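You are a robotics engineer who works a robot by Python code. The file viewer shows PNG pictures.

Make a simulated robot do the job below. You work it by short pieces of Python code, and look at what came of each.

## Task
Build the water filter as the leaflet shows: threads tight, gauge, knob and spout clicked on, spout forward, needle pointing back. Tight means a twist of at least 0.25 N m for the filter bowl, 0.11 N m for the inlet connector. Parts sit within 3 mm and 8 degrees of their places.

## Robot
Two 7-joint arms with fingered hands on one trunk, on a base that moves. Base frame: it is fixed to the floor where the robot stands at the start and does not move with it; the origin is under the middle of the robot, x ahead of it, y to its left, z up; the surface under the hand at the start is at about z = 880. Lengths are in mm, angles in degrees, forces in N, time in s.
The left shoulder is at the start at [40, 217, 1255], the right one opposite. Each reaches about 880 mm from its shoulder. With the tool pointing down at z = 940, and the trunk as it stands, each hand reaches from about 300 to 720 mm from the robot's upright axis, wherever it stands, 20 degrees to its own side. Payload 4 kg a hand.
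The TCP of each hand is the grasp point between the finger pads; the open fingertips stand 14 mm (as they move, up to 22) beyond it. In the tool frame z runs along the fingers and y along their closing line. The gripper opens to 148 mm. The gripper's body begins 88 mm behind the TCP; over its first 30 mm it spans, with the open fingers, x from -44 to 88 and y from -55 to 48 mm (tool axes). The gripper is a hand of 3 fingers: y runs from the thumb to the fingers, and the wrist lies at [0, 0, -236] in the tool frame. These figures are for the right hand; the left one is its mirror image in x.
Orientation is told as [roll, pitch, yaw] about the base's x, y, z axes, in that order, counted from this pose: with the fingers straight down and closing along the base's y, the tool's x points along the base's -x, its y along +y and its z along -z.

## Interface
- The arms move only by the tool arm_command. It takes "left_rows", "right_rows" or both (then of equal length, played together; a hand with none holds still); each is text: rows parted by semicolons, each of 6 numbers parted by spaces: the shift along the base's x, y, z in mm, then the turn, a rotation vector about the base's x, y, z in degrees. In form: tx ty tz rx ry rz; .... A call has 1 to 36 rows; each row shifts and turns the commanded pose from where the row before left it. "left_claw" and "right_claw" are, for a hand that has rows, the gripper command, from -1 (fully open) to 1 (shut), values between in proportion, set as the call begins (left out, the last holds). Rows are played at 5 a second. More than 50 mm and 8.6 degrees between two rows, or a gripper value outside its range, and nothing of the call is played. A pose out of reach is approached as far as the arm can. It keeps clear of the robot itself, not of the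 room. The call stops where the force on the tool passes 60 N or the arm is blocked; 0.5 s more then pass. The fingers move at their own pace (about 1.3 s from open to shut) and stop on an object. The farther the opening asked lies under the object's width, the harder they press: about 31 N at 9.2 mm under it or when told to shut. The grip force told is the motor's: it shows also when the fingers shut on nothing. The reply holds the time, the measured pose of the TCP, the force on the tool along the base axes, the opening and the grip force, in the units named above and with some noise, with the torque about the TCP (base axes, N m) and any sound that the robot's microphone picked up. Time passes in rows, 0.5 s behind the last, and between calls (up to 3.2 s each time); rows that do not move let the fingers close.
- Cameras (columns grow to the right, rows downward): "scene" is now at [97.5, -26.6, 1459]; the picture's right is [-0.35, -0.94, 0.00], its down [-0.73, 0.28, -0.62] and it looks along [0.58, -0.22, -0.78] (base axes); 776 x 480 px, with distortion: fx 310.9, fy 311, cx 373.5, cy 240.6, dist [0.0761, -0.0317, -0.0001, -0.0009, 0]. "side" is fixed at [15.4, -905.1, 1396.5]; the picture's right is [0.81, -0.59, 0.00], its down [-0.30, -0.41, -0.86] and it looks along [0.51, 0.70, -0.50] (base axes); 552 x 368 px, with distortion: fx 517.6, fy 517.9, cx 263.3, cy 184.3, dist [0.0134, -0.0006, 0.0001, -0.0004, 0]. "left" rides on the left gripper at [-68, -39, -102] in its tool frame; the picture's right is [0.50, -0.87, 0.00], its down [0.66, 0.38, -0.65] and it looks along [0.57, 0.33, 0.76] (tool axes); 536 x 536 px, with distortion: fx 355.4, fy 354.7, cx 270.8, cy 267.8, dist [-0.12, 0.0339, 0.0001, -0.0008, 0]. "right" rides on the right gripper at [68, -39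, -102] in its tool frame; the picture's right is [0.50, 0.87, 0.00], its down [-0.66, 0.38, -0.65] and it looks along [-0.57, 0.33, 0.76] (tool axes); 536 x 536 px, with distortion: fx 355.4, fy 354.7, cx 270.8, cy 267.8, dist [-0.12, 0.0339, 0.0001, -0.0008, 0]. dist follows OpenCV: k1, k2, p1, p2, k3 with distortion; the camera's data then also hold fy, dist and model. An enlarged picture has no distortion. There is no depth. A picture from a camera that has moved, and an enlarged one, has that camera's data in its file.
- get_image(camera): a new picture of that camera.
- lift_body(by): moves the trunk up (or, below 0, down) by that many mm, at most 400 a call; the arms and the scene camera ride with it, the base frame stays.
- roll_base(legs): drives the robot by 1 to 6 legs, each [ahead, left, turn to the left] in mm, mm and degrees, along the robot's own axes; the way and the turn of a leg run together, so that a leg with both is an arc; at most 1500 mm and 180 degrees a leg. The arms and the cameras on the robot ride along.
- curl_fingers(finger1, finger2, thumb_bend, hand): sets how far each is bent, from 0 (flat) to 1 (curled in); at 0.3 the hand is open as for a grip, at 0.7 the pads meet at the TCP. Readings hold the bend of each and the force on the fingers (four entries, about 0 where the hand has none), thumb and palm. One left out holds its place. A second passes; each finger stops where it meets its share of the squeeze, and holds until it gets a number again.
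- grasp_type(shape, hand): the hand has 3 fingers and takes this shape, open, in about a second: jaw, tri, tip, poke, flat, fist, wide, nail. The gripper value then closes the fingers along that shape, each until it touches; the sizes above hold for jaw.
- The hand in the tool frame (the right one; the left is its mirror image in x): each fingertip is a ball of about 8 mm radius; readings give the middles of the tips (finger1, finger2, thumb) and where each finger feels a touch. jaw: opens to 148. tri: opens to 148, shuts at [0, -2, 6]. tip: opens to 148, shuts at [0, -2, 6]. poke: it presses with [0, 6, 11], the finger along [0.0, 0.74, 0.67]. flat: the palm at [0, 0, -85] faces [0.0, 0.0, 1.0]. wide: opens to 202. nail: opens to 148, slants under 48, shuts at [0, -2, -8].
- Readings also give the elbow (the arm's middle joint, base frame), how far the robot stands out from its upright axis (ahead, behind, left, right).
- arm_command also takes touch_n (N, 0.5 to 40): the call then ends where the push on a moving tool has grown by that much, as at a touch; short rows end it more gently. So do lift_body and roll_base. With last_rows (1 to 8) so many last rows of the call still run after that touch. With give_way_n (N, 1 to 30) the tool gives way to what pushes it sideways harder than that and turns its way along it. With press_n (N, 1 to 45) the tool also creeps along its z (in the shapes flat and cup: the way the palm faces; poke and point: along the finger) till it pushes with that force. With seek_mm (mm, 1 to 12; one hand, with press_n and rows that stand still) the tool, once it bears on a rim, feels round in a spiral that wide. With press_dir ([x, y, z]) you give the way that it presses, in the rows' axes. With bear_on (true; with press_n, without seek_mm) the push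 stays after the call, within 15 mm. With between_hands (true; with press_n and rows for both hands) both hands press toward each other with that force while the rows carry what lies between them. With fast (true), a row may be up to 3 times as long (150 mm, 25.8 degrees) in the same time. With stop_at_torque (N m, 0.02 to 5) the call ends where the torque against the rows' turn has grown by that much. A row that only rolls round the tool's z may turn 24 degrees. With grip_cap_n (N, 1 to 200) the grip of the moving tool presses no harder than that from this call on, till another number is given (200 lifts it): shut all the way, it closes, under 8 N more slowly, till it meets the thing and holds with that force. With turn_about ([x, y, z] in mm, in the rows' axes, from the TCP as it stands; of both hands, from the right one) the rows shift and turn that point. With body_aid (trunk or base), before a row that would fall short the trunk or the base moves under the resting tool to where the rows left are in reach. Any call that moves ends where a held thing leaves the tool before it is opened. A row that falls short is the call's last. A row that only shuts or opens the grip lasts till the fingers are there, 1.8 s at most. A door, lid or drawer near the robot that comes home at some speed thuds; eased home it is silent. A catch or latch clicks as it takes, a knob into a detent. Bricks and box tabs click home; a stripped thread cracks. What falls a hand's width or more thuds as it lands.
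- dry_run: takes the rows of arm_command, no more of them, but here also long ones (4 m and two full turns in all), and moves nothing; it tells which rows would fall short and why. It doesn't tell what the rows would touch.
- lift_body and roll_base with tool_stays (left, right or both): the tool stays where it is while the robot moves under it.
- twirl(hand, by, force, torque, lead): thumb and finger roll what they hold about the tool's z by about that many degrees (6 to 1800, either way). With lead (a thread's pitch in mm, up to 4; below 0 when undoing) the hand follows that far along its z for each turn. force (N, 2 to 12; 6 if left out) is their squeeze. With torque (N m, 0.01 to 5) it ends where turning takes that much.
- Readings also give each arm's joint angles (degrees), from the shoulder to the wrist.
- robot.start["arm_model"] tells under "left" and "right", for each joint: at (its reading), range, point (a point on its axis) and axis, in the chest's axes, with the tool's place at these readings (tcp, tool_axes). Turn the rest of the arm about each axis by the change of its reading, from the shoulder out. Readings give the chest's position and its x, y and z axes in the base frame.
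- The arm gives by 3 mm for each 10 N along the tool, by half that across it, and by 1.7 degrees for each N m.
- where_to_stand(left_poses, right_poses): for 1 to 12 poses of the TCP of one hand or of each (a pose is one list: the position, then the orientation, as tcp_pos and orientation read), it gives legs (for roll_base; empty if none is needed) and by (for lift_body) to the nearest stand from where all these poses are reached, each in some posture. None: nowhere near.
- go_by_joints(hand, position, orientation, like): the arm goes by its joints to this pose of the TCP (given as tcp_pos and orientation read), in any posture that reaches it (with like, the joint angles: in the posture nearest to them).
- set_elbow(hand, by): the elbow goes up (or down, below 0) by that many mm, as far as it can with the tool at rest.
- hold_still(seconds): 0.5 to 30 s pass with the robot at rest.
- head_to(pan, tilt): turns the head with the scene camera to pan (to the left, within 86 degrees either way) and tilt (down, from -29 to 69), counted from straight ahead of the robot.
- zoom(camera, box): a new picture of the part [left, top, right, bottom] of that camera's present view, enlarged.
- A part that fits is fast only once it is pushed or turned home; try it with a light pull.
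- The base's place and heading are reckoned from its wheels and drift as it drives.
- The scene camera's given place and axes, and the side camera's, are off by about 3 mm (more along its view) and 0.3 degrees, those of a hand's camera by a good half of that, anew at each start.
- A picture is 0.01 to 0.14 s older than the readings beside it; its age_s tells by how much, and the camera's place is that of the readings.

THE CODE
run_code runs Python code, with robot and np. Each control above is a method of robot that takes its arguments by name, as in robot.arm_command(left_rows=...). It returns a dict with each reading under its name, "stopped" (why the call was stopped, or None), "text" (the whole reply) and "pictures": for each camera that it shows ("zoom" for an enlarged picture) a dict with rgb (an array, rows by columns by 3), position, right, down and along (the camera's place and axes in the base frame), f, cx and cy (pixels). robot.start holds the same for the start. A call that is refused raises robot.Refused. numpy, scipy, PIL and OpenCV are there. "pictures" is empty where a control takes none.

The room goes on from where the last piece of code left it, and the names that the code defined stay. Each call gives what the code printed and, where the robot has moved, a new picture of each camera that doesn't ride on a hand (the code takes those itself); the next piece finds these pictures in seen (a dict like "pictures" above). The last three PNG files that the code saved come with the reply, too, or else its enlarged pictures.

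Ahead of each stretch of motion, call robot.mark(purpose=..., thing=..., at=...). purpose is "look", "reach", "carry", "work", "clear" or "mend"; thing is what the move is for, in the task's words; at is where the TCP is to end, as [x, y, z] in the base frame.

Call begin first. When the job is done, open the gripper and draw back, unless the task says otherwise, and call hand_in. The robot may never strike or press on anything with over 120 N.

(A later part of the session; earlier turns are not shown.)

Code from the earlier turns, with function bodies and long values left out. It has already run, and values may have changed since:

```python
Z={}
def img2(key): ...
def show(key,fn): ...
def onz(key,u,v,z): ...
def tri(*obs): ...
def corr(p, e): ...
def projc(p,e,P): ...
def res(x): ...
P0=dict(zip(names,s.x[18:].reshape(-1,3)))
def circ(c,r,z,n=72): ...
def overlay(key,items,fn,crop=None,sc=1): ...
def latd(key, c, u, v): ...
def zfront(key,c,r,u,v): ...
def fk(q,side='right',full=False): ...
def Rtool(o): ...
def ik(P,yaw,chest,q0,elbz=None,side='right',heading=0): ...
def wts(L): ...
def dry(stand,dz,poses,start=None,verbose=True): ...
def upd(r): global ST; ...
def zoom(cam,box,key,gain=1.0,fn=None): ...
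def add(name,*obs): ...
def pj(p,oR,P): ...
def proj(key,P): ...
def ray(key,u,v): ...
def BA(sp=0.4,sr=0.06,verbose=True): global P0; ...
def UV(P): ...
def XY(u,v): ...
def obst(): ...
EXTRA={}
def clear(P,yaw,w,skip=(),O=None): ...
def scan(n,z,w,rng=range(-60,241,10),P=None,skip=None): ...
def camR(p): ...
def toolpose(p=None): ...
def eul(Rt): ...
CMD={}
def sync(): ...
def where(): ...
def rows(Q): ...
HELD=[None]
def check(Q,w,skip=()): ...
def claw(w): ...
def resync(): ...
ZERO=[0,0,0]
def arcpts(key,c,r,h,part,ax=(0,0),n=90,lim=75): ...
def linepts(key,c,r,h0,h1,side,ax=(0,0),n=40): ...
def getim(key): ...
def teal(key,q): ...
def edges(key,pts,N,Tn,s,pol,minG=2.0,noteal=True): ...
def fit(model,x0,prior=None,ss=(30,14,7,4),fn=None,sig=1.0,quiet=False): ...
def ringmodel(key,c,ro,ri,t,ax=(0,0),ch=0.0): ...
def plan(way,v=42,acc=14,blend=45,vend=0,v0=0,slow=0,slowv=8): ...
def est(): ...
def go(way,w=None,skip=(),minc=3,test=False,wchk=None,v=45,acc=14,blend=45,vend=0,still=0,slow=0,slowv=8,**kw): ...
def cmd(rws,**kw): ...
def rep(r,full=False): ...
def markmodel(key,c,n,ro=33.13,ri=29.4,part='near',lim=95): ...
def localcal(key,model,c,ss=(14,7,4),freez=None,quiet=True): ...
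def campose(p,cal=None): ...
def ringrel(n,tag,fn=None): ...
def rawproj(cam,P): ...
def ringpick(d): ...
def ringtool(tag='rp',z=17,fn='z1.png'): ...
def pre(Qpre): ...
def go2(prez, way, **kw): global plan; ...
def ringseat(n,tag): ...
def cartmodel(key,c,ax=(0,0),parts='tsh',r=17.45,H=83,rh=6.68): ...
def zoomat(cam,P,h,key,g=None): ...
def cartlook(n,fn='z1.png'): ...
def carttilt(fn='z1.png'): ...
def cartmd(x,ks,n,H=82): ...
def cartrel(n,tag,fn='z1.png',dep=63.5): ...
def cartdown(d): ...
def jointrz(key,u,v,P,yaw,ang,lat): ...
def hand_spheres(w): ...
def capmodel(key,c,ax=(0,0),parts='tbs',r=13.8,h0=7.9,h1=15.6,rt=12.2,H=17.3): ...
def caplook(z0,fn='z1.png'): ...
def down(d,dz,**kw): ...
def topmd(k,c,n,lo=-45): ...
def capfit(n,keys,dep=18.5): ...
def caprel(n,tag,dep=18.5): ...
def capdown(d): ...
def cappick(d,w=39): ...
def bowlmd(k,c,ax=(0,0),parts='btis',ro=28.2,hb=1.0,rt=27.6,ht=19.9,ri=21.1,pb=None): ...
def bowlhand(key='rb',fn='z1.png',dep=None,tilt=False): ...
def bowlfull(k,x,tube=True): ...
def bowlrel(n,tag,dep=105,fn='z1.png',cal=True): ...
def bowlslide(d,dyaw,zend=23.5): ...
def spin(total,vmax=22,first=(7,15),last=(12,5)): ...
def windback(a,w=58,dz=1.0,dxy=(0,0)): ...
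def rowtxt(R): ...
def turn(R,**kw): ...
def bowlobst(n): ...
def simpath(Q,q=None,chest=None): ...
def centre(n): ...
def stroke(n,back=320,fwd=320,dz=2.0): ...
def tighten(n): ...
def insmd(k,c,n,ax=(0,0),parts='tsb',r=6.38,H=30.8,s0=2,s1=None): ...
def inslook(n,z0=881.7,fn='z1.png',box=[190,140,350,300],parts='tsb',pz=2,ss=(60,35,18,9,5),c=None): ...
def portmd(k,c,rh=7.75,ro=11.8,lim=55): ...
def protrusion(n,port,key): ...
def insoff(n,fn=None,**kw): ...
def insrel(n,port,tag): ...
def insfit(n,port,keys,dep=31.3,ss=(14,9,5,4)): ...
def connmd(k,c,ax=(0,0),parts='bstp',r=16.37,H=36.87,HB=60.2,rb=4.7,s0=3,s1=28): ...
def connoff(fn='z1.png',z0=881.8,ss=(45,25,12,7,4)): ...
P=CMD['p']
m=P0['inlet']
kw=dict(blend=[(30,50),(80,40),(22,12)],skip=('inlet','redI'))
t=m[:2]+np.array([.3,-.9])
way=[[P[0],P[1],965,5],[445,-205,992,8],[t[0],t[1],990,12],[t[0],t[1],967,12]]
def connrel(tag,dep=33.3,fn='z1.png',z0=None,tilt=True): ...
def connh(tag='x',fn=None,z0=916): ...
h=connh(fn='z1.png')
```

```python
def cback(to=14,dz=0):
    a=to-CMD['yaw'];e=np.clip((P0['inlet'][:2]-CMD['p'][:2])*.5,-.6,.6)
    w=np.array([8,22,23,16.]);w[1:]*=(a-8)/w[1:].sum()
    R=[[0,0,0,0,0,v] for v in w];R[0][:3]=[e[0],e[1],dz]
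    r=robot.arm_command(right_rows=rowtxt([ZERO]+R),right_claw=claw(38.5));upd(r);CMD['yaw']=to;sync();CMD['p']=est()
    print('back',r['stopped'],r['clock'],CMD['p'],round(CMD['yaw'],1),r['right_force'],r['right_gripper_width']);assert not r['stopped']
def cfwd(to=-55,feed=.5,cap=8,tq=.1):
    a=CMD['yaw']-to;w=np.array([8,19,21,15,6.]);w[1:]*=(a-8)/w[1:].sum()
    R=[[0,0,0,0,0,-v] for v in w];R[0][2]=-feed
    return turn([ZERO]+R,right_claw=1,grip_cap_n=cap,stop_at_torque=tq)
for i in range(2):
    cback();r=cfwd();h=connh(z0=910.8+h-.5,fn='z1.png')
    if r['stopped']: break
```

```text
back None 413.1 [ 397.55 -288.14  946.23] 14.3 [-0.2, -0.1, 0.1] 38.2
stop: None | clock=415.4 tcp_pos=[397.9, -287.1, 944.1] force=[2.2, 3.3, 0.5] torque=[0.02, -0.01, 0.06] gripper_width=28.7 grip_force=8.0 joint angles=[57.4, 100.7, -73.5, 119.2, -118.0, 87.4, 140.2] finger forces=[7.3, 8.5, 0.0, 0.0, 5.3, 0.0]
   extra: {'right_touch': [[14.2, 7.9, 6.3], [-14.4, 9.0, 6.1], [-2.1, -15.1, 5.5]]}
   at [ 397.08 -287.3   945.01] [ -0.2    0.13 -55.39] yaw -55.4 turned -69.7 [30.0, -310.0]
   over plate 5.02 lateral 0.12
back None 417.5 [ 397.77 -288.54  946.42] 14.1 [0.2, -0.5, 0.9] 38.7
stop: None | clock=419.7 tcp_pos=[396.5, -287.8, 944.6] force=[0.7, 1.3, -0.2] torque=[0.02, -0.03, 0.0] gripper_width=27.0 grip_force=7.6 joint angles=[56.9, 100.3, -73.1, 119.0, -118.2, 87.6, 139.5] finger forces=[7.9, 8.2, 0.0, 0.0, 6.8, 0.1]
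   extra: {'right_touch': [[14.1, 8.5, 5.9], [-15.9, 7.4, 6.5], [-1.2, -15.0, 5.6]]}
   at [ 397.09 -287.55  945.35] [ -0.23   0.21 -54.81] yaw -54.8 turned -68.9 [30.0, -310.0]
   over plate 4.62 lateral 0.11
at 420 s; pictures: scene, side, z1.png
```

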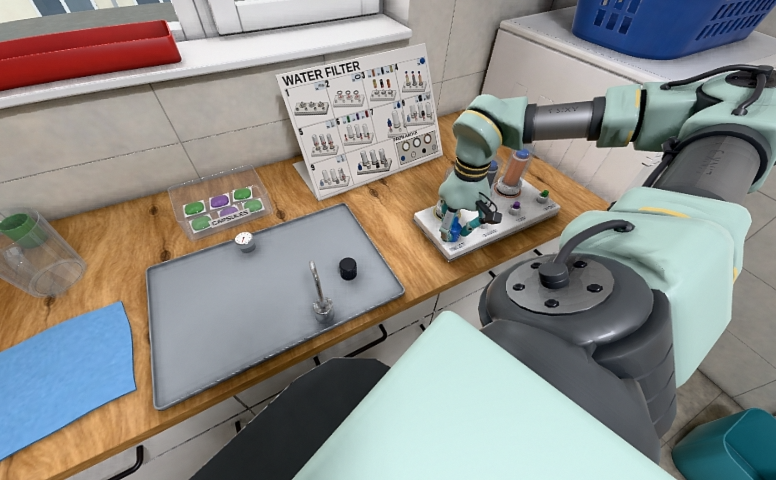

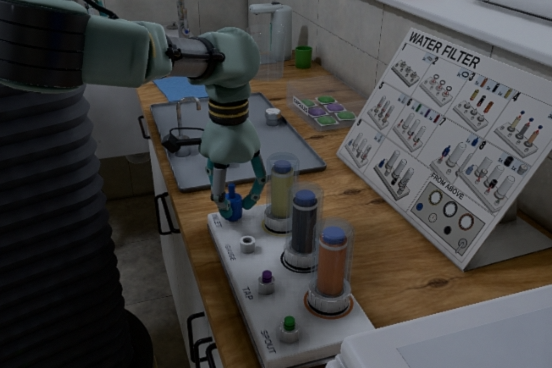

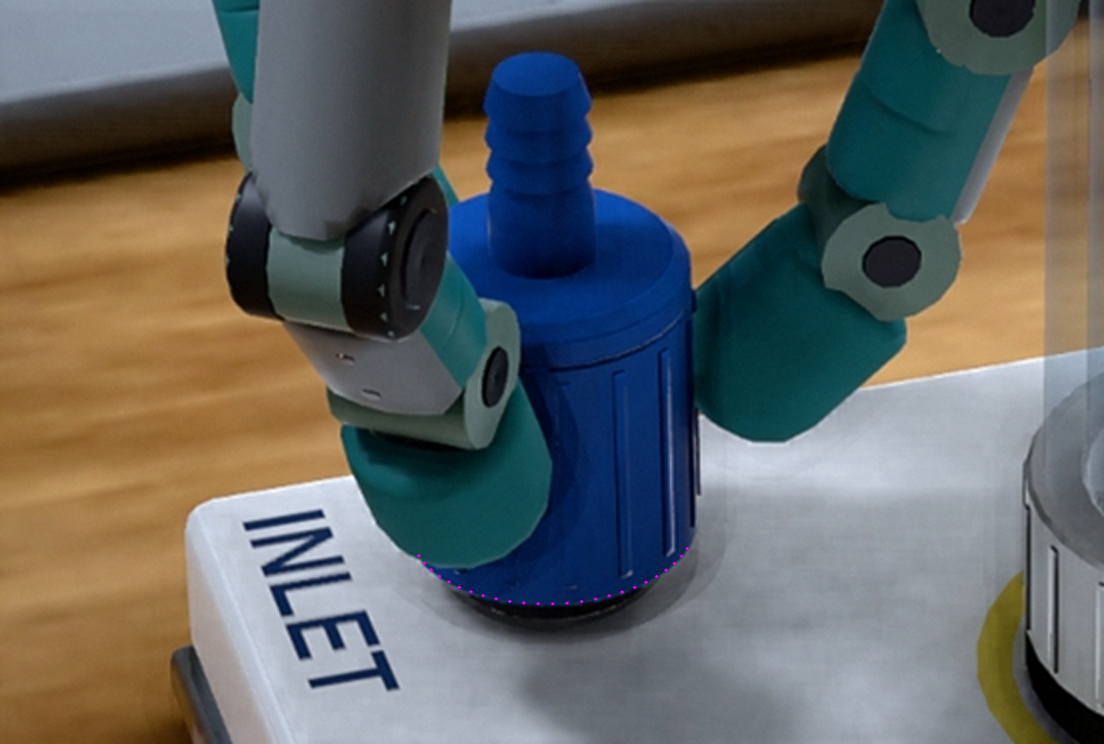

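```python
for i in range(13):
    cback(to=14.5,dz=.15);r=cfwd(to=-55.5,feed=.4);h0=h;h=connh(z0=910.8+h-.4,fn='z1.png')
    if r['stopped'] or h0-h<.12 or np.hypot(*r['right_force'][:2])>7: break
print(i)
```

```text
back None 421.9 [ 397.57 -288.39  945.94] 14.4 [0.1, -0.1, -0.3] 38.4
stop: None | clock=424.2 tcp_pos=[397.9, -286.6, 944.2] force=[0.0, 2.8, -0.4] torque=[0.0, -0.02, 0.02] gripper_width=27.7 grip_force=7.6 joint angles=[59.5, 100.0, -75.1, 118.9, -118.8, 88.8, 139.9] finger forces=[8.4, 7.8, 0.0, 0.0, 6.3, 0.0]
   extra: {'right_touch': [[14.0, 8.7, 6.1], [-14.7, 9.8, 5.9], [-0.7, -15.3, 6.1]]}
   at [ 397.72 -287.4   944.82] [ -0.54   0.24 -55.58] yaw -55.6 turned -70.0 [30.0, -310.0]
   over plate 4.20 lateral 0.16
back None 426.6 [ 397.67 -289.81  945.68] 15.0 [0.0, -0.1, -0.6] 36.7
stop: None | clock=428.9 tcp_pos=[398.1, -287.7, 944.7] force=[-0.7, 3.1, 0.7] torque=[0.04, 0.04, 0.06] gripper_width=25.9 grip_force=8.3 joint angles=[59.7, 100.2, -75.4, 119.1, -118.9, 88.4, 140.5] finger forces=[9.3, 7.5, 0.1, 0.0, 6.1, 0.0]
   extra: {'right_touch': [[13.7, 7.4, 5.5], [-13.4, 9.7, 6.1], [0.7, -15.2, 5.2]]}
   at [ 397.53 -287.94  945.3 ] [ -0.3    0.   -55.87] yaw -55.9 turned -70.8 [30.0, -310.0]
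   over plate 3.81 lateral 0.15
back None 431.2 [ 398.28 -289.24  945.79] 14.7 [0.2, -0.5, -0.6] 38.8
stop: None | clock=433.6 tcp_pos=[397.8, -287.9, 944.7] force=[-3.0, 1.5, -0.7] torque=[0.02, 0.01, 0.03] gripper_width=26.7 grip_force=8.3 joint angles=[60.4, 99.8, -76.1, 118.8, -119.2, 88.9, 140.3] finger forces=[7.9, 6.5, 0.0, 0.0, 7.7, 0.1]
   extra: {'right_touch': [[14.4, 9.0, 6.7], [-14.0, 9.1, 6.3], [0.3, -14.8, 6.2]]}
   at [ 397.46 -288.45  945.2 ] [ -0.48   0.24 -55.96] yaw -56.0 turned -70.7 [30.0, -310.0]
   over plate 3.38 lateral 0.15
back None 436.0 [ 399.02 -288.68  944.87] 15.0 [-0.2, -0.1, -0.6] 37.0
stop: None | clock=438.4 tcp_pos=[398.2, -287.9, 943.3] force=[-4.4, -0.1, -0.1] torque=[0.03, 0.04, 0.01] gripper_width=26.3 grip_force=8.4 joint angles=[56.7, 100.0, -72.6, 118.7, -118.4, 88.2, 140.5] finger forces=[8.1, 6.7, 0.0, 0.0, 8.2, 0.1]
   extra: {'right_touch': [[14.8, 9.2, 6.1], [-12.9, 8.2, 5.8], [-0.1, -15.4, 5.8]]}
   at [ 398.33 -288.23  944.15] [ -0.45   0.16 -55.93] yaw -55.9 turned -70.9 [30.0, -310.0]
   over plate 2.98 lateral 0.15
back None 441.2 [ 399.34 -289.64  944.57] 14.7 [0.2, 0.0, 0.3] 37.0
stop: None | clock=443.5 tcp_pos=[398.2, -288.5, 943.7] force=[-3.6, -1.8, 0.3] torque=[0.0, 0.06, 0.03] gripper_width=26.4 grip_force=7.7 joint angles=[57.3, 100.0, -73.5, 119.0, -118.9, 87.9, 141.0] finger forces=[8.2, 7.2, 0.0, 0.1, 7.9, 0.1]
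   extra: {'right_touch': [[15.2, 8.6, 5.8], [-13.6, 8.4, 6.5], [-0.1, -14.8, 5.8]]}
   at [ 398.06 -288.36  943.84] [ -0.4   -0.04 -55.79] yaw -55.8 turned -70.5 [30.0, -310.0]
   over plate 2.57 lateral 0.15
back None 445.9 [ 399.65 -287.39  944.83] 14.9 [0.2, 0.8, -1.1] 37.5
stop: None | clock=448.1 tcp_pos=[398.9, -288.9, 944.1] force=[-2.3, -1.6, -0.1] torque=[0.04, 0.02, 0.01] gripper_width=27.0 grip_force=8.0 joint angles=[54.3, 100.1, -70.5, 118.8, -118.1, 87.8, 140.6] finger forces=[7.1, 6.6, 0.0, 0.0, 8.4, 0.0]
   extra: {'right_touch': [[16.2, 8.8, 5.3], [-11.9, 7.7, 4.3], [1.3, -15.2, 6.7]]}
   at [ 398.98 -288.81  943.7 ] [ -0.67   0.13 -55.59] yaw -55.6 turned -70.5 [30.0, -320.0]
   over plate 2.17 lateral 0.15
back None 450.3 [ 400.07 -288.16  943.7 ] 14.7 [1.2, -0.4, -0.7] 38.6
stop: None | clock=452.6 tcp_pos=[399.1, -287.8, 943.8] force=[-1.1, -1.0, 0.5] torque=[0.04, 0.03, 0.05] gripper_width=29.8 grip_force=8.0 joint angles=[52.5, 100.1, -68.8, 118.7, -117.8, 87.4, 141.0] finger forces=[6.2, 4.9, 0.0, 0.0, 7.2, 0.0]
   extra: {'right_touch': [[16.0, 6.9, 5.4], [-12.1, 6.9, 5.4], [0.7, -16.0, 6.0]]}
   at [ 399.77 -288.42  943.15] [ -0.51   0.05 -55.82] yaw -55.8 turned -70.5 [30.0, -320.0]
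   over plate 1.77 lateral 0.14
back None 454.7 [ 400.1  -286.36  943.45] 14.9 [-0.5, -0.1, 0.4] 38.8
stop: None | clock=456.6 tcp_pos=[399.2, -288.5, 943.6] force=[-0.2, -1.7, -0.3] torque=[0.0, 0.03, 0.02] gripper_width=28.0 grip_force=7.0 joint angles=[50.6, 100.5, -67.0, 118.9, -117.1, 86.8, 141.0] finger forces=[6.5, 5.6, 0.0, 0.1, 8.4, 0.0]
   extra: {'right_touch': [[13.9, 7.8, 6.1], [-12.9, 8.0, 6.9], [1.4, -16.3, 5.5]]}
   at [ 399.36 -288.34  943.37] [ -0.41   0.16 -55.73] yaw -55.7 turned -70.6 [30.0, -320.0]
   over plate 1.42 lateral 0.17
back None 459.0 [ 400.06 -286.21  943.19] 14.6 [0.2, 0.1, -0.8] 38.3
stop: None | clock=460.9 tcp_pos=[399.4, -286.8, 943.0] force=[2.2, -1.1, 0.6] torque=[-0.06, -0.02, 0.04] gripper_width=27.9 grip_force=7.7 joint angles=[50.4, 100.7, -66.9, 119.3, -117.2, 86.8, 141.2] finger forces=[6.8, 7.4, 0.1, 0.0, 6.6, 0.1]
   extra: {'right_touch': [[13.2, 7.0, 5.5], [-13.8, 7.1, 6.0], [-1.0, -16.4, 6.2]]}
   at [ 399.43 -287.07  943.12] [ -0.47   0.03 -55.74] yaw -55.7 turned -70.3 [30.0, -320.0]
   over plate 1.08 lateral 0.18
back None 463.0 [ 399.27 -286.76  943.6 ] 14.7 [1.3, -0.7, -0.1] 38.0
stop: None | clock=465.5 tcp_pos=[398.7, -286.8, 941.9] force=[0.8, -1.0, 0.2] torque=[-0.02, -0.01, 0.02] gripper_width=28.2 grip_force=8.3 joint angles=[51.1, 100.4, -68.1, 119.2, -117.5, 86.4, 141.6] finger forces=[5.7, 7.5, 0.1, 0.1, 7.5, 0.0]
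   extra: {'right_touch': [[13.2, 7.4, 4.1], [-15.2, 7.1, 5.9], [-1.2, -15.9, 5.8]]}
   at [ 398.65 -287.27  941.97] [ -0.48   0.04 -55.66] yaw -55.7 turned -70.4 [30.0, -320.0]
   over plate 0.67 lateral 0.17
back None 467.7 [ 398.78 -288.08  943.07] 14.5 [1.1, 0.4, 0.0] 37.5
stop: None | clock=469.6 tcp_pos=[397.8, -286.7, 940.3] force=[-2.6, -0.8, 0.5] torque=[0.0, 0.03, 0.03] gripper_width=27.9 grip_force=7.5 joint angles=[47.4, 101.0, -64.3, 119.5, -116.8, 86.0, 141.7] finger forces=[6.8, 7.0, 0.0, 0.0, 8.7, 0.0]
   extra: {'right_touch': [[14.2, 7.0, 6.7], [-15.4, 7.9, 4.7], [-1.1, -16.5, 6.0]]}
   at [ 398.08 -286.74  941.02] [ -0.37  -0.24 -55.61] yaw -55.6 turned -70.1 [30.0, -320.0]
   over plate 0.31 lateral 0.15
back None 472.0 [ 399.81 -287.66  941.8 ] 14.8 [-0.5, -0.9, -0.3] 37.5
stop: None | clock=474.3 tcp_pos=[398.5, -288.4, 940.1] force=[0.2, -2.3, 0.0] torque=[-0.01, -0.01, 0.02] gripper_width=27.9 grip_force=5.5 joint angles=[51.2, 100.7, -68.0, 119.3, -117.3, 86.3, 141.4] finger forces=[5.4, 5.1, 0.0, 0.1, 5.6, 0.0]
   extra: {'right_touch': [[14.2, 9.3, 5.4], [-13.7, 9.4, 5.4], [-1.0, -14.7, 5.6]]}
   at [ 398.59 -288.48  941.37] [ -0.32  -0.05 -55.7 ] yaw -55.7 turned -70.5 [30.0, -320.0]
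   over plate -0.03 lateral 0.17
back None 476.7 [ 400.02 -285.81  941.95] 14.6 [0.4, -1.0, -0.3] 36.9
stop: stopped in row 6 (right hand): the torque grew by the amount asked; the commanded pose is now the measured one | clock=478.7 tcp_pos=[398.8, -287.6, 941.1] force=[-1.4, 0.1, 0.2] torque=[-0.03, -0.02, 0.11] gripper_width=26.4 grip_force=7.2 joint angles=[50.4, 100.4, -67.6, 118.9, -117.2, 86.1, 131.8] finger forces=[7.2, 6.9, 0.0, 0.0, 7.4, 0.0]
   extra: {'right_touch': [[14.4, 9.2, 6.6], [-14.2, 8.6, 5.4], [1.6, -16.1, 5.7]], 'stopped in row 6 (right hand)': 'the torque grew by the amount asked; the commanded pose is now the measured one'}
   at [ 399.11 -287.21  940.24] [ -0.52   0.15 -46.11] yaw -46.1 turned -60.7 [40.0, -310.0]
   over plate -0.35 lateral 0.14
12
at 479 s; pictures: scene, side, z1.png
```

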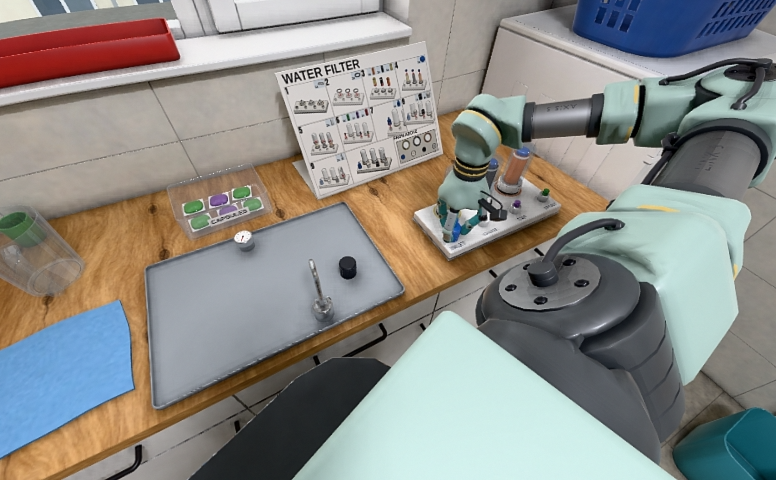

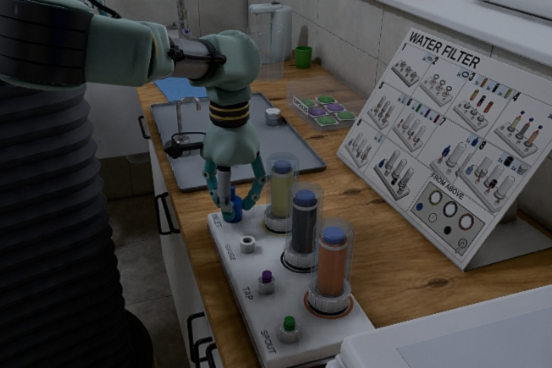

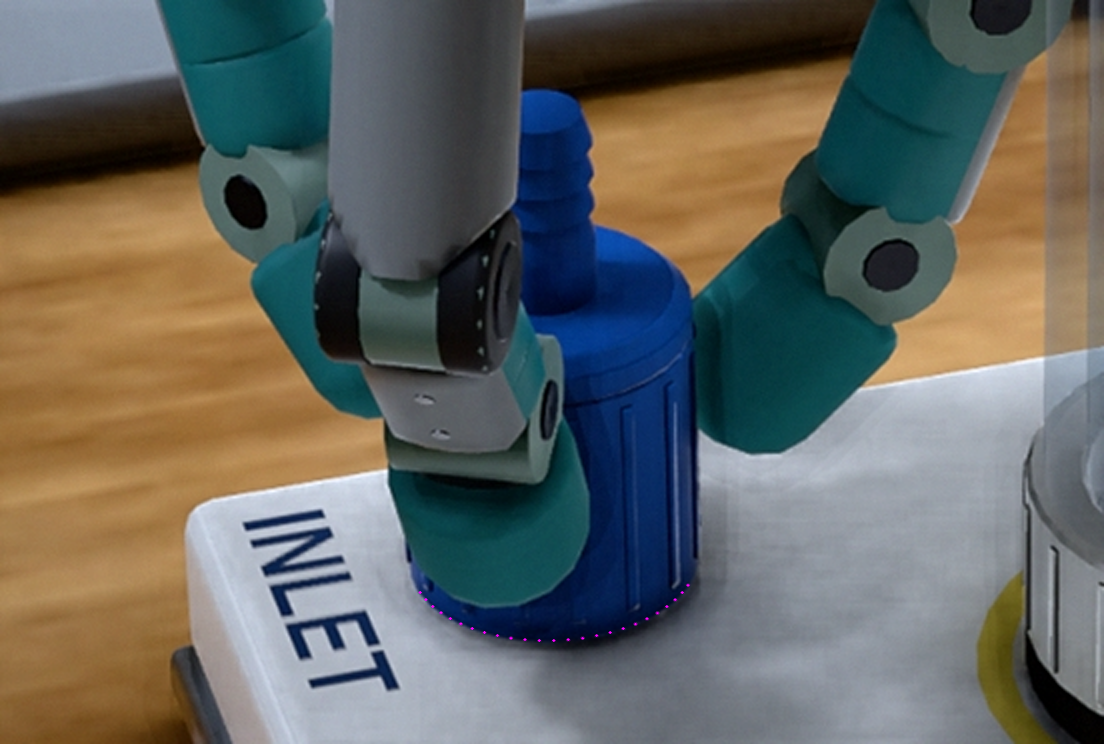

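```python
r=turn([[0,0,0,0,0,-1.4]]*8,right_claw=1,grip_cap_n=12,stop_at_torque=0.06)
h=connh(z0=910.4,fn='z1.png')
```

```text
stop: stopped in row 4 (right hand): the torque grew by the amount asked; the commanded pose is now the measured one | clock=479.9 tcp_pos=[399.0, -287.8, 940.7] force=[-2.3, -0.3, 0.8] torque=[0.01, 0.04, 0.17] gripper_width=26.4 grip_force=12.3 joint angles=[50.3, 100.3, -67.4, 119.0, -117.6, 86.4, 134.4] finger forces=[12.6, 10.7, 0.0, 0.0, 12.7, 0.1]
   extra: {'right_touch': [[14.6, 8.2, 6.5], [-12.6, 8.4, 4.9], [0.4, -15.7, 6.0]], 'stopped in row 4 (right hand)': 'the torque grew by the amount asked; the commanded pose is now the measured one'}
   at [ 399.04 -287.71  940.96] [ -0.58  -0.   -48.62] yaw -48.6 turned -2.5 [40.0, -310.0]
   over plate -0.33 lateral 0.15
at 480 s; pictures: scene, side, z1.png
```

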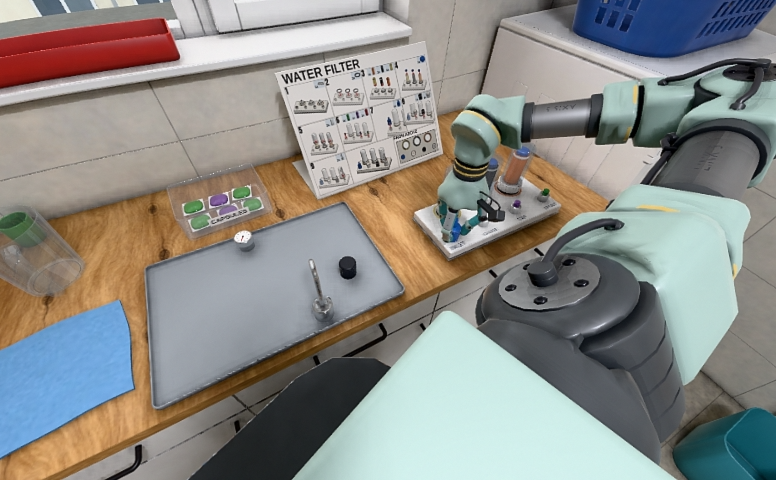

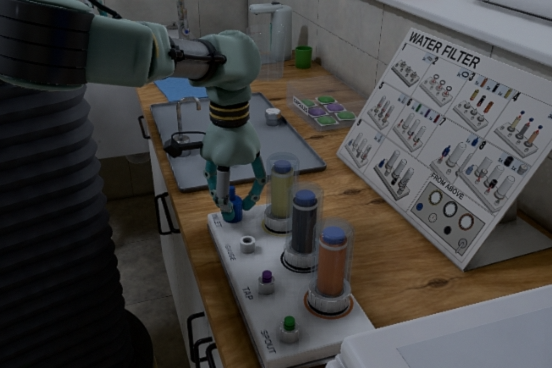

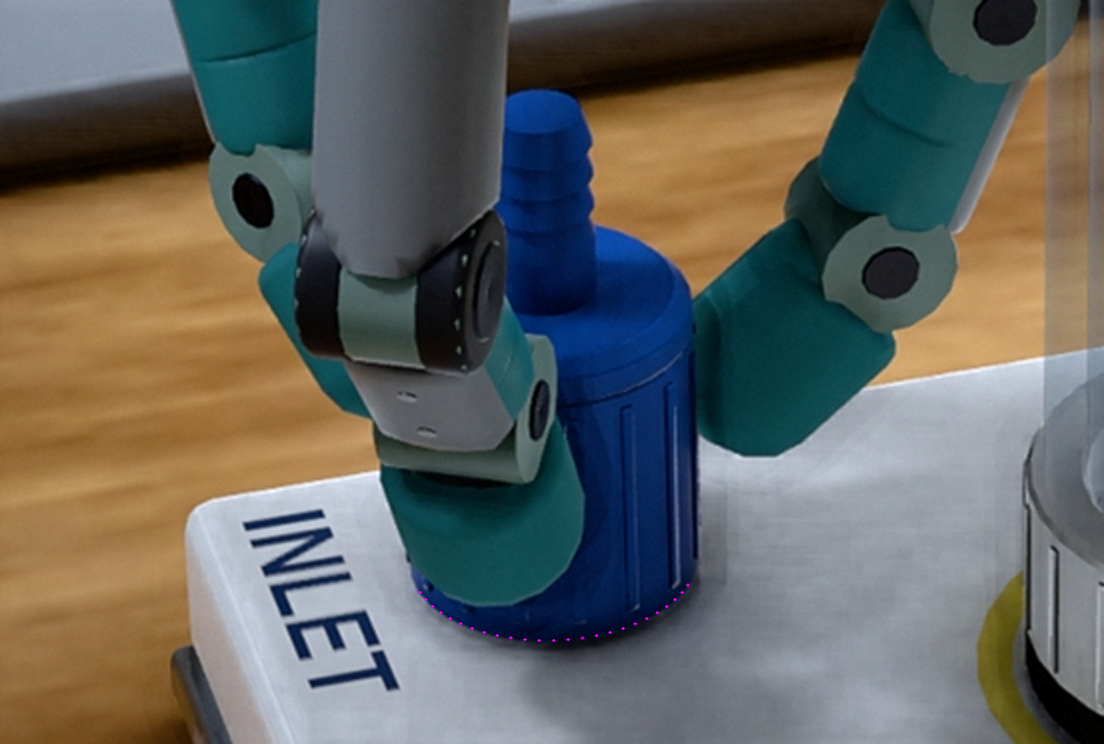

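```python
zoomat('scene',P0['gauge']-[0,0,12],24,'sG');show('sG','z1.png')
zoomat('side',P0['gauge']-[0,0,15],22,'dG');show('dG','z2.png')
zoomat('scene',P0['knob']-[0,0,15],30,'sK');show('sK','z3.png')
```

```text
at 480 s; pictures: z1.png, z2.png, z3.png
```

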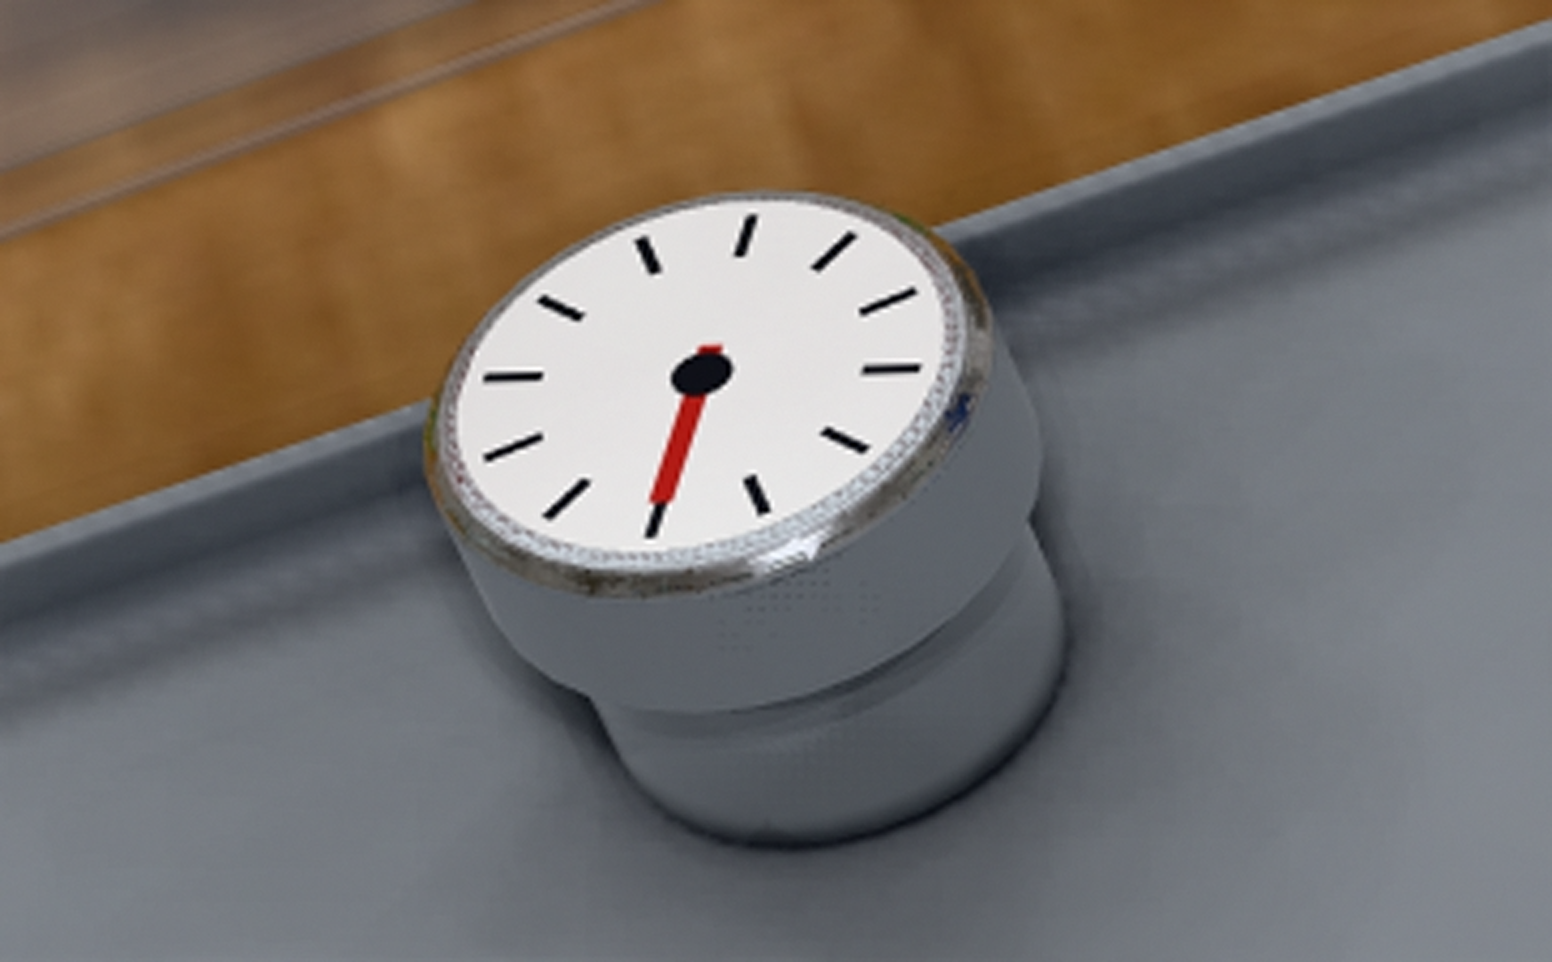

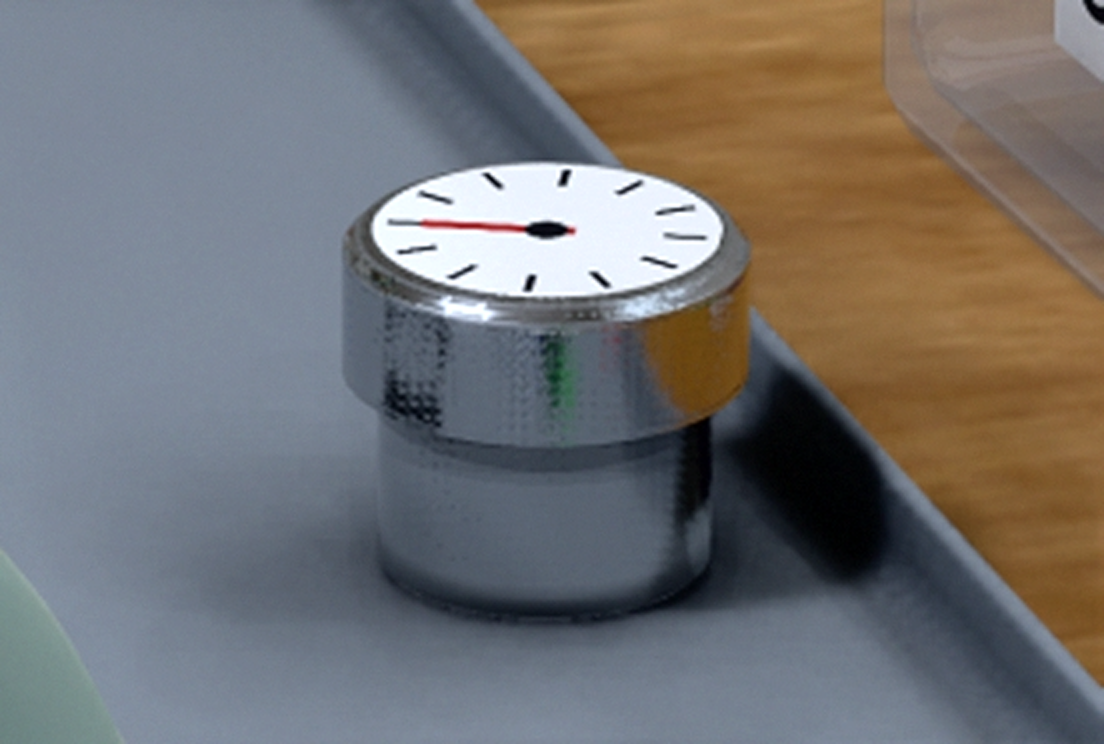

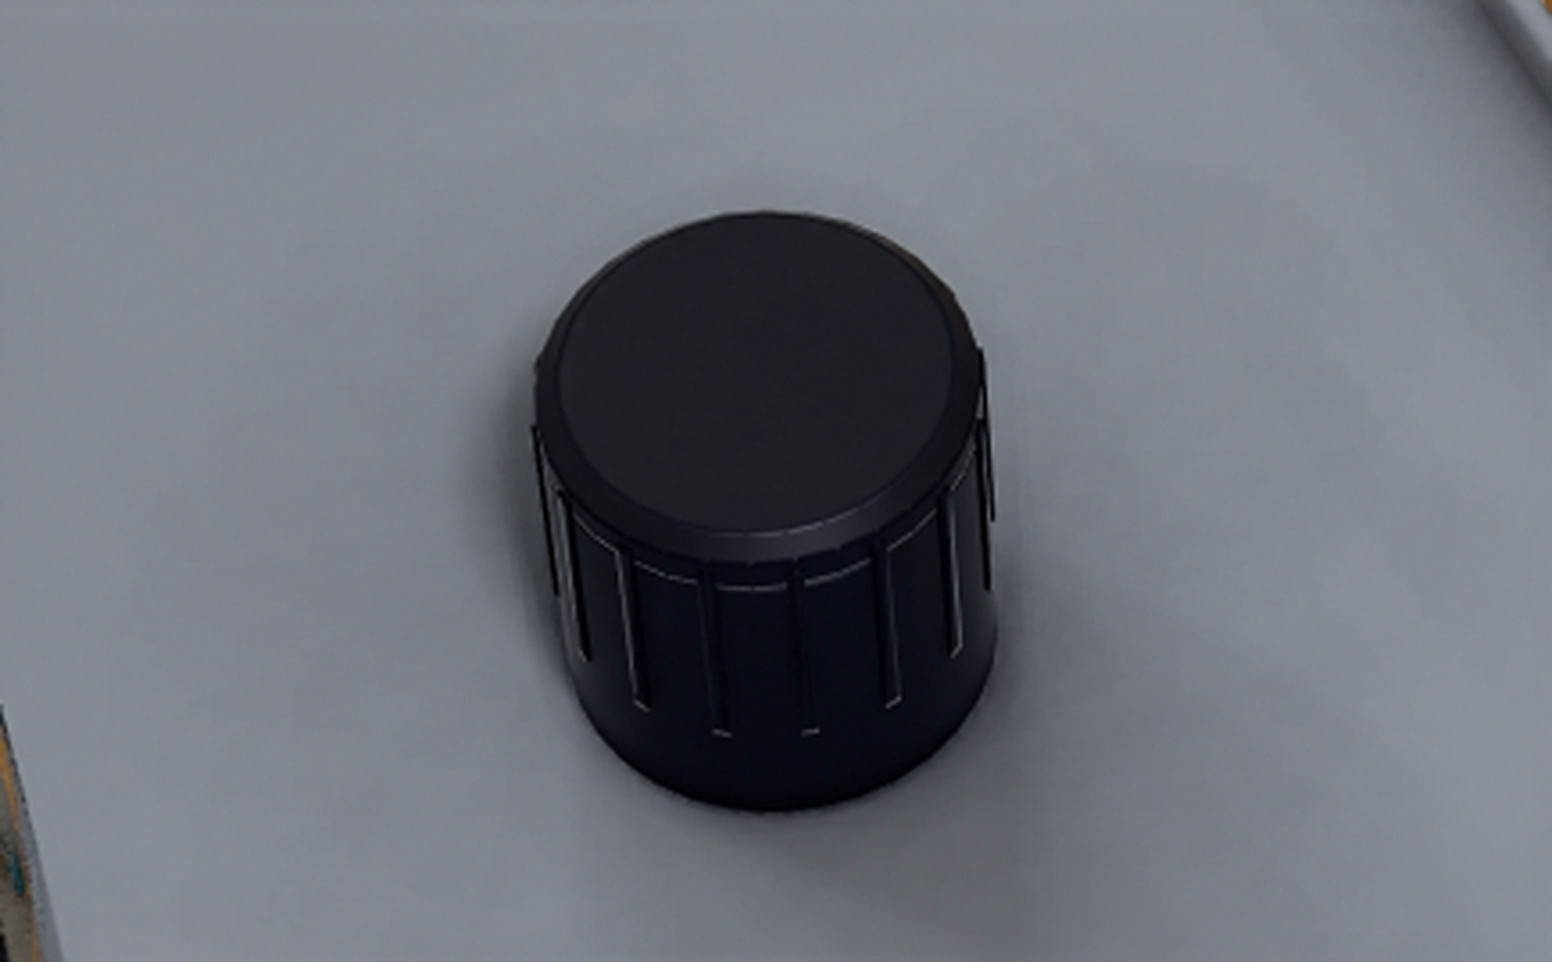

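```python
def azim(k,p,q,z):
    a=onz(k,*p,z)-onz(k,*q,z);return round(float(np.degrees(np.arctan2(a[1],a[0]))),1)
c,er=tri(('sG',702,373),('dG',546,230));print(c,er)
print(azim('sG',(650,537),(753,215),c[2]),azim('dG',(388,221),(706,238),c[2]))
def gaugemd(k,c,ax=(0,0),parts='dhs',rd=17.0,H=35.3,rh=19.5,hh=20.5,rs=16.3):
    M=[]
    if 'd' in parts: M.append((k,arcpts(k,c,rd,H,'all',ax,n=50),-1))
    if 'h' in parts: M+=[(k,linepts(k,c,rh,hh+1,H-3,s,ax,n=14),None) for s in (1,-1)]
    if 's' in parts: M+=[(k,linepts(k,c,rs,2,hh-3,s,ax,n=14),None) for s in (1,-1)]
    if 'b' in parts: M.append((k,arcpts(k,c,rs-.2,.6,'near',ax,n=40,lim=60),None))
    return M
x=fit(lambda x:gaugemd('sG',[x[0],x[1],881.8],parts='dhsb',rd=x[2],H=x[3],rh=x[4],rs=x[5])+gaugemd('dG',[x[0],x[1],881.8],parts='dhs',rd=x[2],H=x[3],rh=x[4],rs=x[5]),[c[0],c[1],17,35.3,19.5,16.3],ss=(25,14,7,4),fn='z1.png')
EXTRA['connI']=[(P0['inlet'],17,947.5),(P0['inlet'],6,971)];EXTRA.pop('redI',None)
for w in (36,48): scan('gaugeP',944,w,range(-190,200,6),skip=('gaugeP',))
scan('gauge',915.5,52,range(-60,241,10))
```

```text
[727.35  39.67 916.39] [0.2, 0.2]
136.2 136.0
fit [727.49  39.76  17.08  34.5   19.96  16.95] n [95, 10, 14, 1, 1, 40, 100, 10, 14, 2, 1] med 0.82
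gaugeP -190:-0Kct -184:1Yct -178:1Yct -172:4Yct -166:9Yct -160:8Yct -154:4Yct -148:0Yct -142:-2Yct -136:-3Yct -130:-3Yct -124:-1Yct -118:2Yct -112:6Yct -106:7Kct -100:3Kct -94:-0Kct -88:-2Kct -82:-3Kct -76:-3Kct -70:-0Kct -64:3Kct -58:7Kct -52:12Kct -46:13Yct -40:8Yct -34:4Yct -28:0Yct -22:-2Yct -16:-3Yct -10:-3Yct -4:-1Yct 2:2Yct 8:6Yct 14:6Kct 20:2Kct 26:-2Kct 32:-5Kct 38:-6Kct 44:-5Kct 50:-2Kct 56:1Kct 62:6Kct 68:11Kct 74:5Kct 80:2Kct 86:1Kct 92:-2Yct 98:-4Yct 104:-6Yct 110:-5Yct 116:-3Yct 122:0Yct 128:5Yct 134:7Kct 140:3Kct 146:-0Kct 152:-2Kct 158:-3Kct 164:-3Kct 170:-0Kct 176:1Yct 182:1Yct 188:4Yct 194:9Yct
gaugeP -190:-4Kct -184:-0Kct -178:1Yct -172:4Yct -166:9Yct -160:6Yct -154:1Yct -148:-3Yct -142:-6Yct -136:-7Yct -130:-7Yct -124:-4Yct -118:-1Yct -112:4Yct -106:5Kct -100:0Kct -94:-4Kct -88:-6Kct -82:-7Kct -76:-6Kct -70:-4Kct -64:-0Kct -58:5Kct -52:10Kct -46:11Yct -40:6Yct -34:1Yct -28:-3Yct -22:-6Yct -16:-7Yct -10:-7Yct -4:-4Yct 2:-1Yct 8:4Yct 14:4Kct 20:-0Kct 26:-4Kct 32:-7Kct 38:-8Kct 44:-7Kct 50:-5Kct 56:-1Kct 62:4Kct 68:10Kct 74:5Kct 80:2Kct 86:0Yct 92:-4Yct 98:-7Yct 104:-8Yct 110:-8Yct 116:-5Yct 122:-2Yct 128:3Yct 134:5Kct 140:0Kct 146:-4Kct 152:-6Kct 158:-7Kct 164:-6Kct 170:-4Kct 176:-0Kct 182:1Yct 188:4Yct 194:9Yct
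gauge -60:8rim -50:8rim -40:8rim -30:8rim -20:8rim -10:8rim 0:9rim 10:11rim 20:9rim 30:8rim 40:8rim 50:8rim 60:8rim 70:8rim 80:8rim 90:8rim 100:8rim 110:8rim 120:9rim 130:11rim 140:9rim 150:8rim 160:8rim 170:8rim 180:8rim 190:8rim 200:8rim 210:8rim 220:8rim 230:8rim 240:9rim
at 480 s; pictures: z1.png, z1_1.png
```

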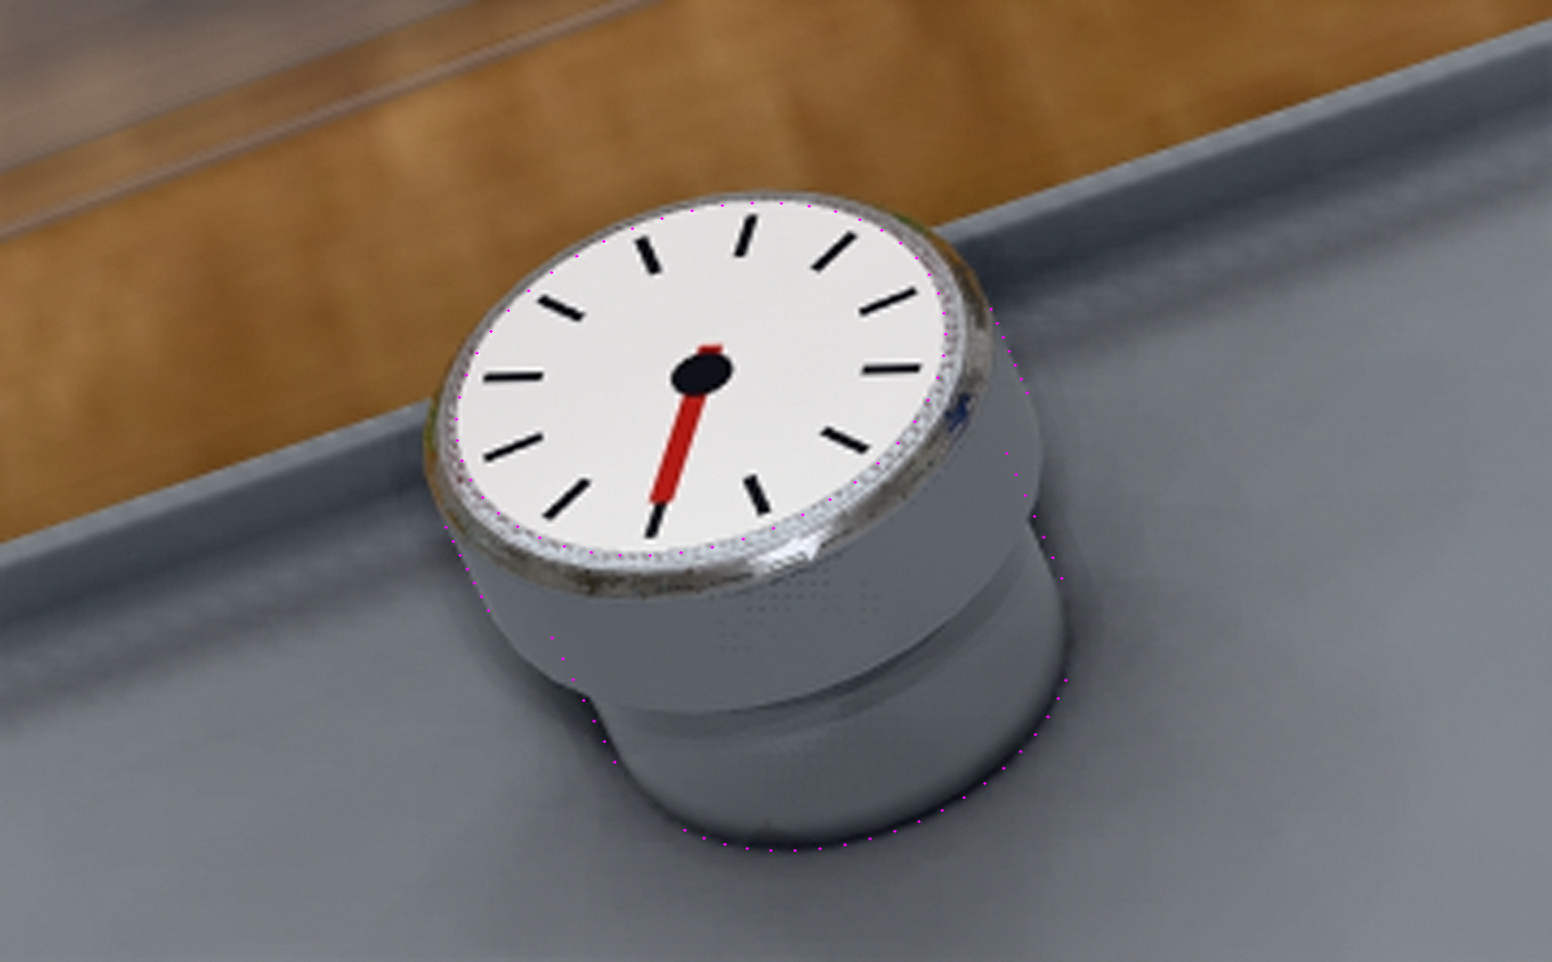

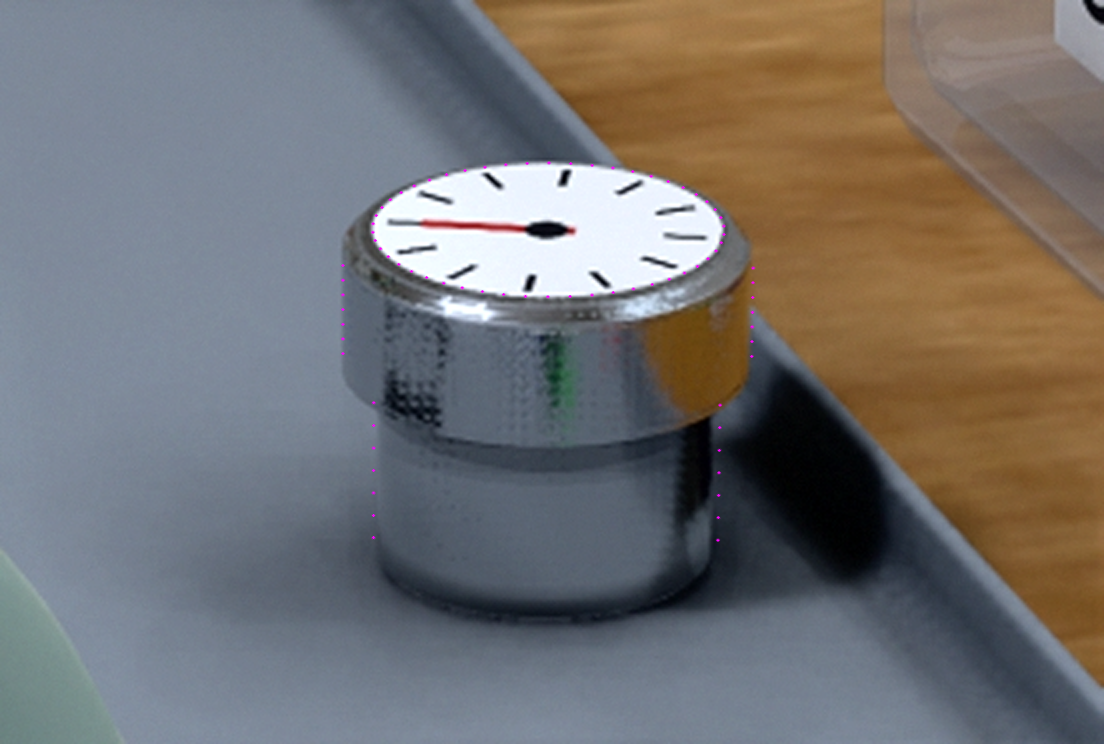

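```python
HELD[0]=None
b=np.array([727.3,39.5,0]);P=CMD['p'];P0['gauge'][:2]=b[:2]
way=[[P[0],P[1],997,-47],[455,-205,1000,-12],[b[0],b[1],975,99],[b[0],b[1],915,106]]
kw=dict(blend=[(14,25),50,(45,32)])
Q=go2([0],way,w=53,test=True,**kw);print(np.round(Q));print(check(Q[3:-4],53))
```

```text
rows 26 clear (5.7, 'gauge', array([727.,  40., 920., 105.])) every row is in reach
[[ 399. -288.  941.  -49.]
 [ 399. -288.  941.  -49.]
 [ 399. -288.  951.  -48.]
 [ 399. -288.  974.  -48.]
 [ 406. -278.  996.  -43.]
 [ 418. -260.  998.  -35.]
 [ 430. -242.  999.  -28.]
 [ 443. -224.  999.  -20.]
 [ 458. -206.  999.  -12.]
 [ 474. -189.  998.   -5.]
 [ 492. -172.  997.    3.]
 [ 510. -155.  995.   11.]
 [ 529. -138.  993.   18.]
 [ 548. -122.  991.   26.]
 [ 567. -105.  990.   33.]
 [ 585.  -88.  988.   41.]
 [ 604.  -71.  986.   49.]
 [ 623.  -54.  985.   56.]
 [ 642.  -37.  983.   64.]
 [ 660.  -21.  981.   72.]
 [ 679.   -4.  979.   79.]
 [ 698.   13.  978.   87.]
 [ 715.   28.  971.   94.]
 [ 725.   38.  957.  100.]
 [ 727.   40.  934.  104.]
 [ 727.   40.  920.  105.]
 [ 727.   40.  915.  106.]]
(11.7, 'connI', array([ 414., -266.,  997.,  -38.]))
at 480 s; pictures: scene, side
```

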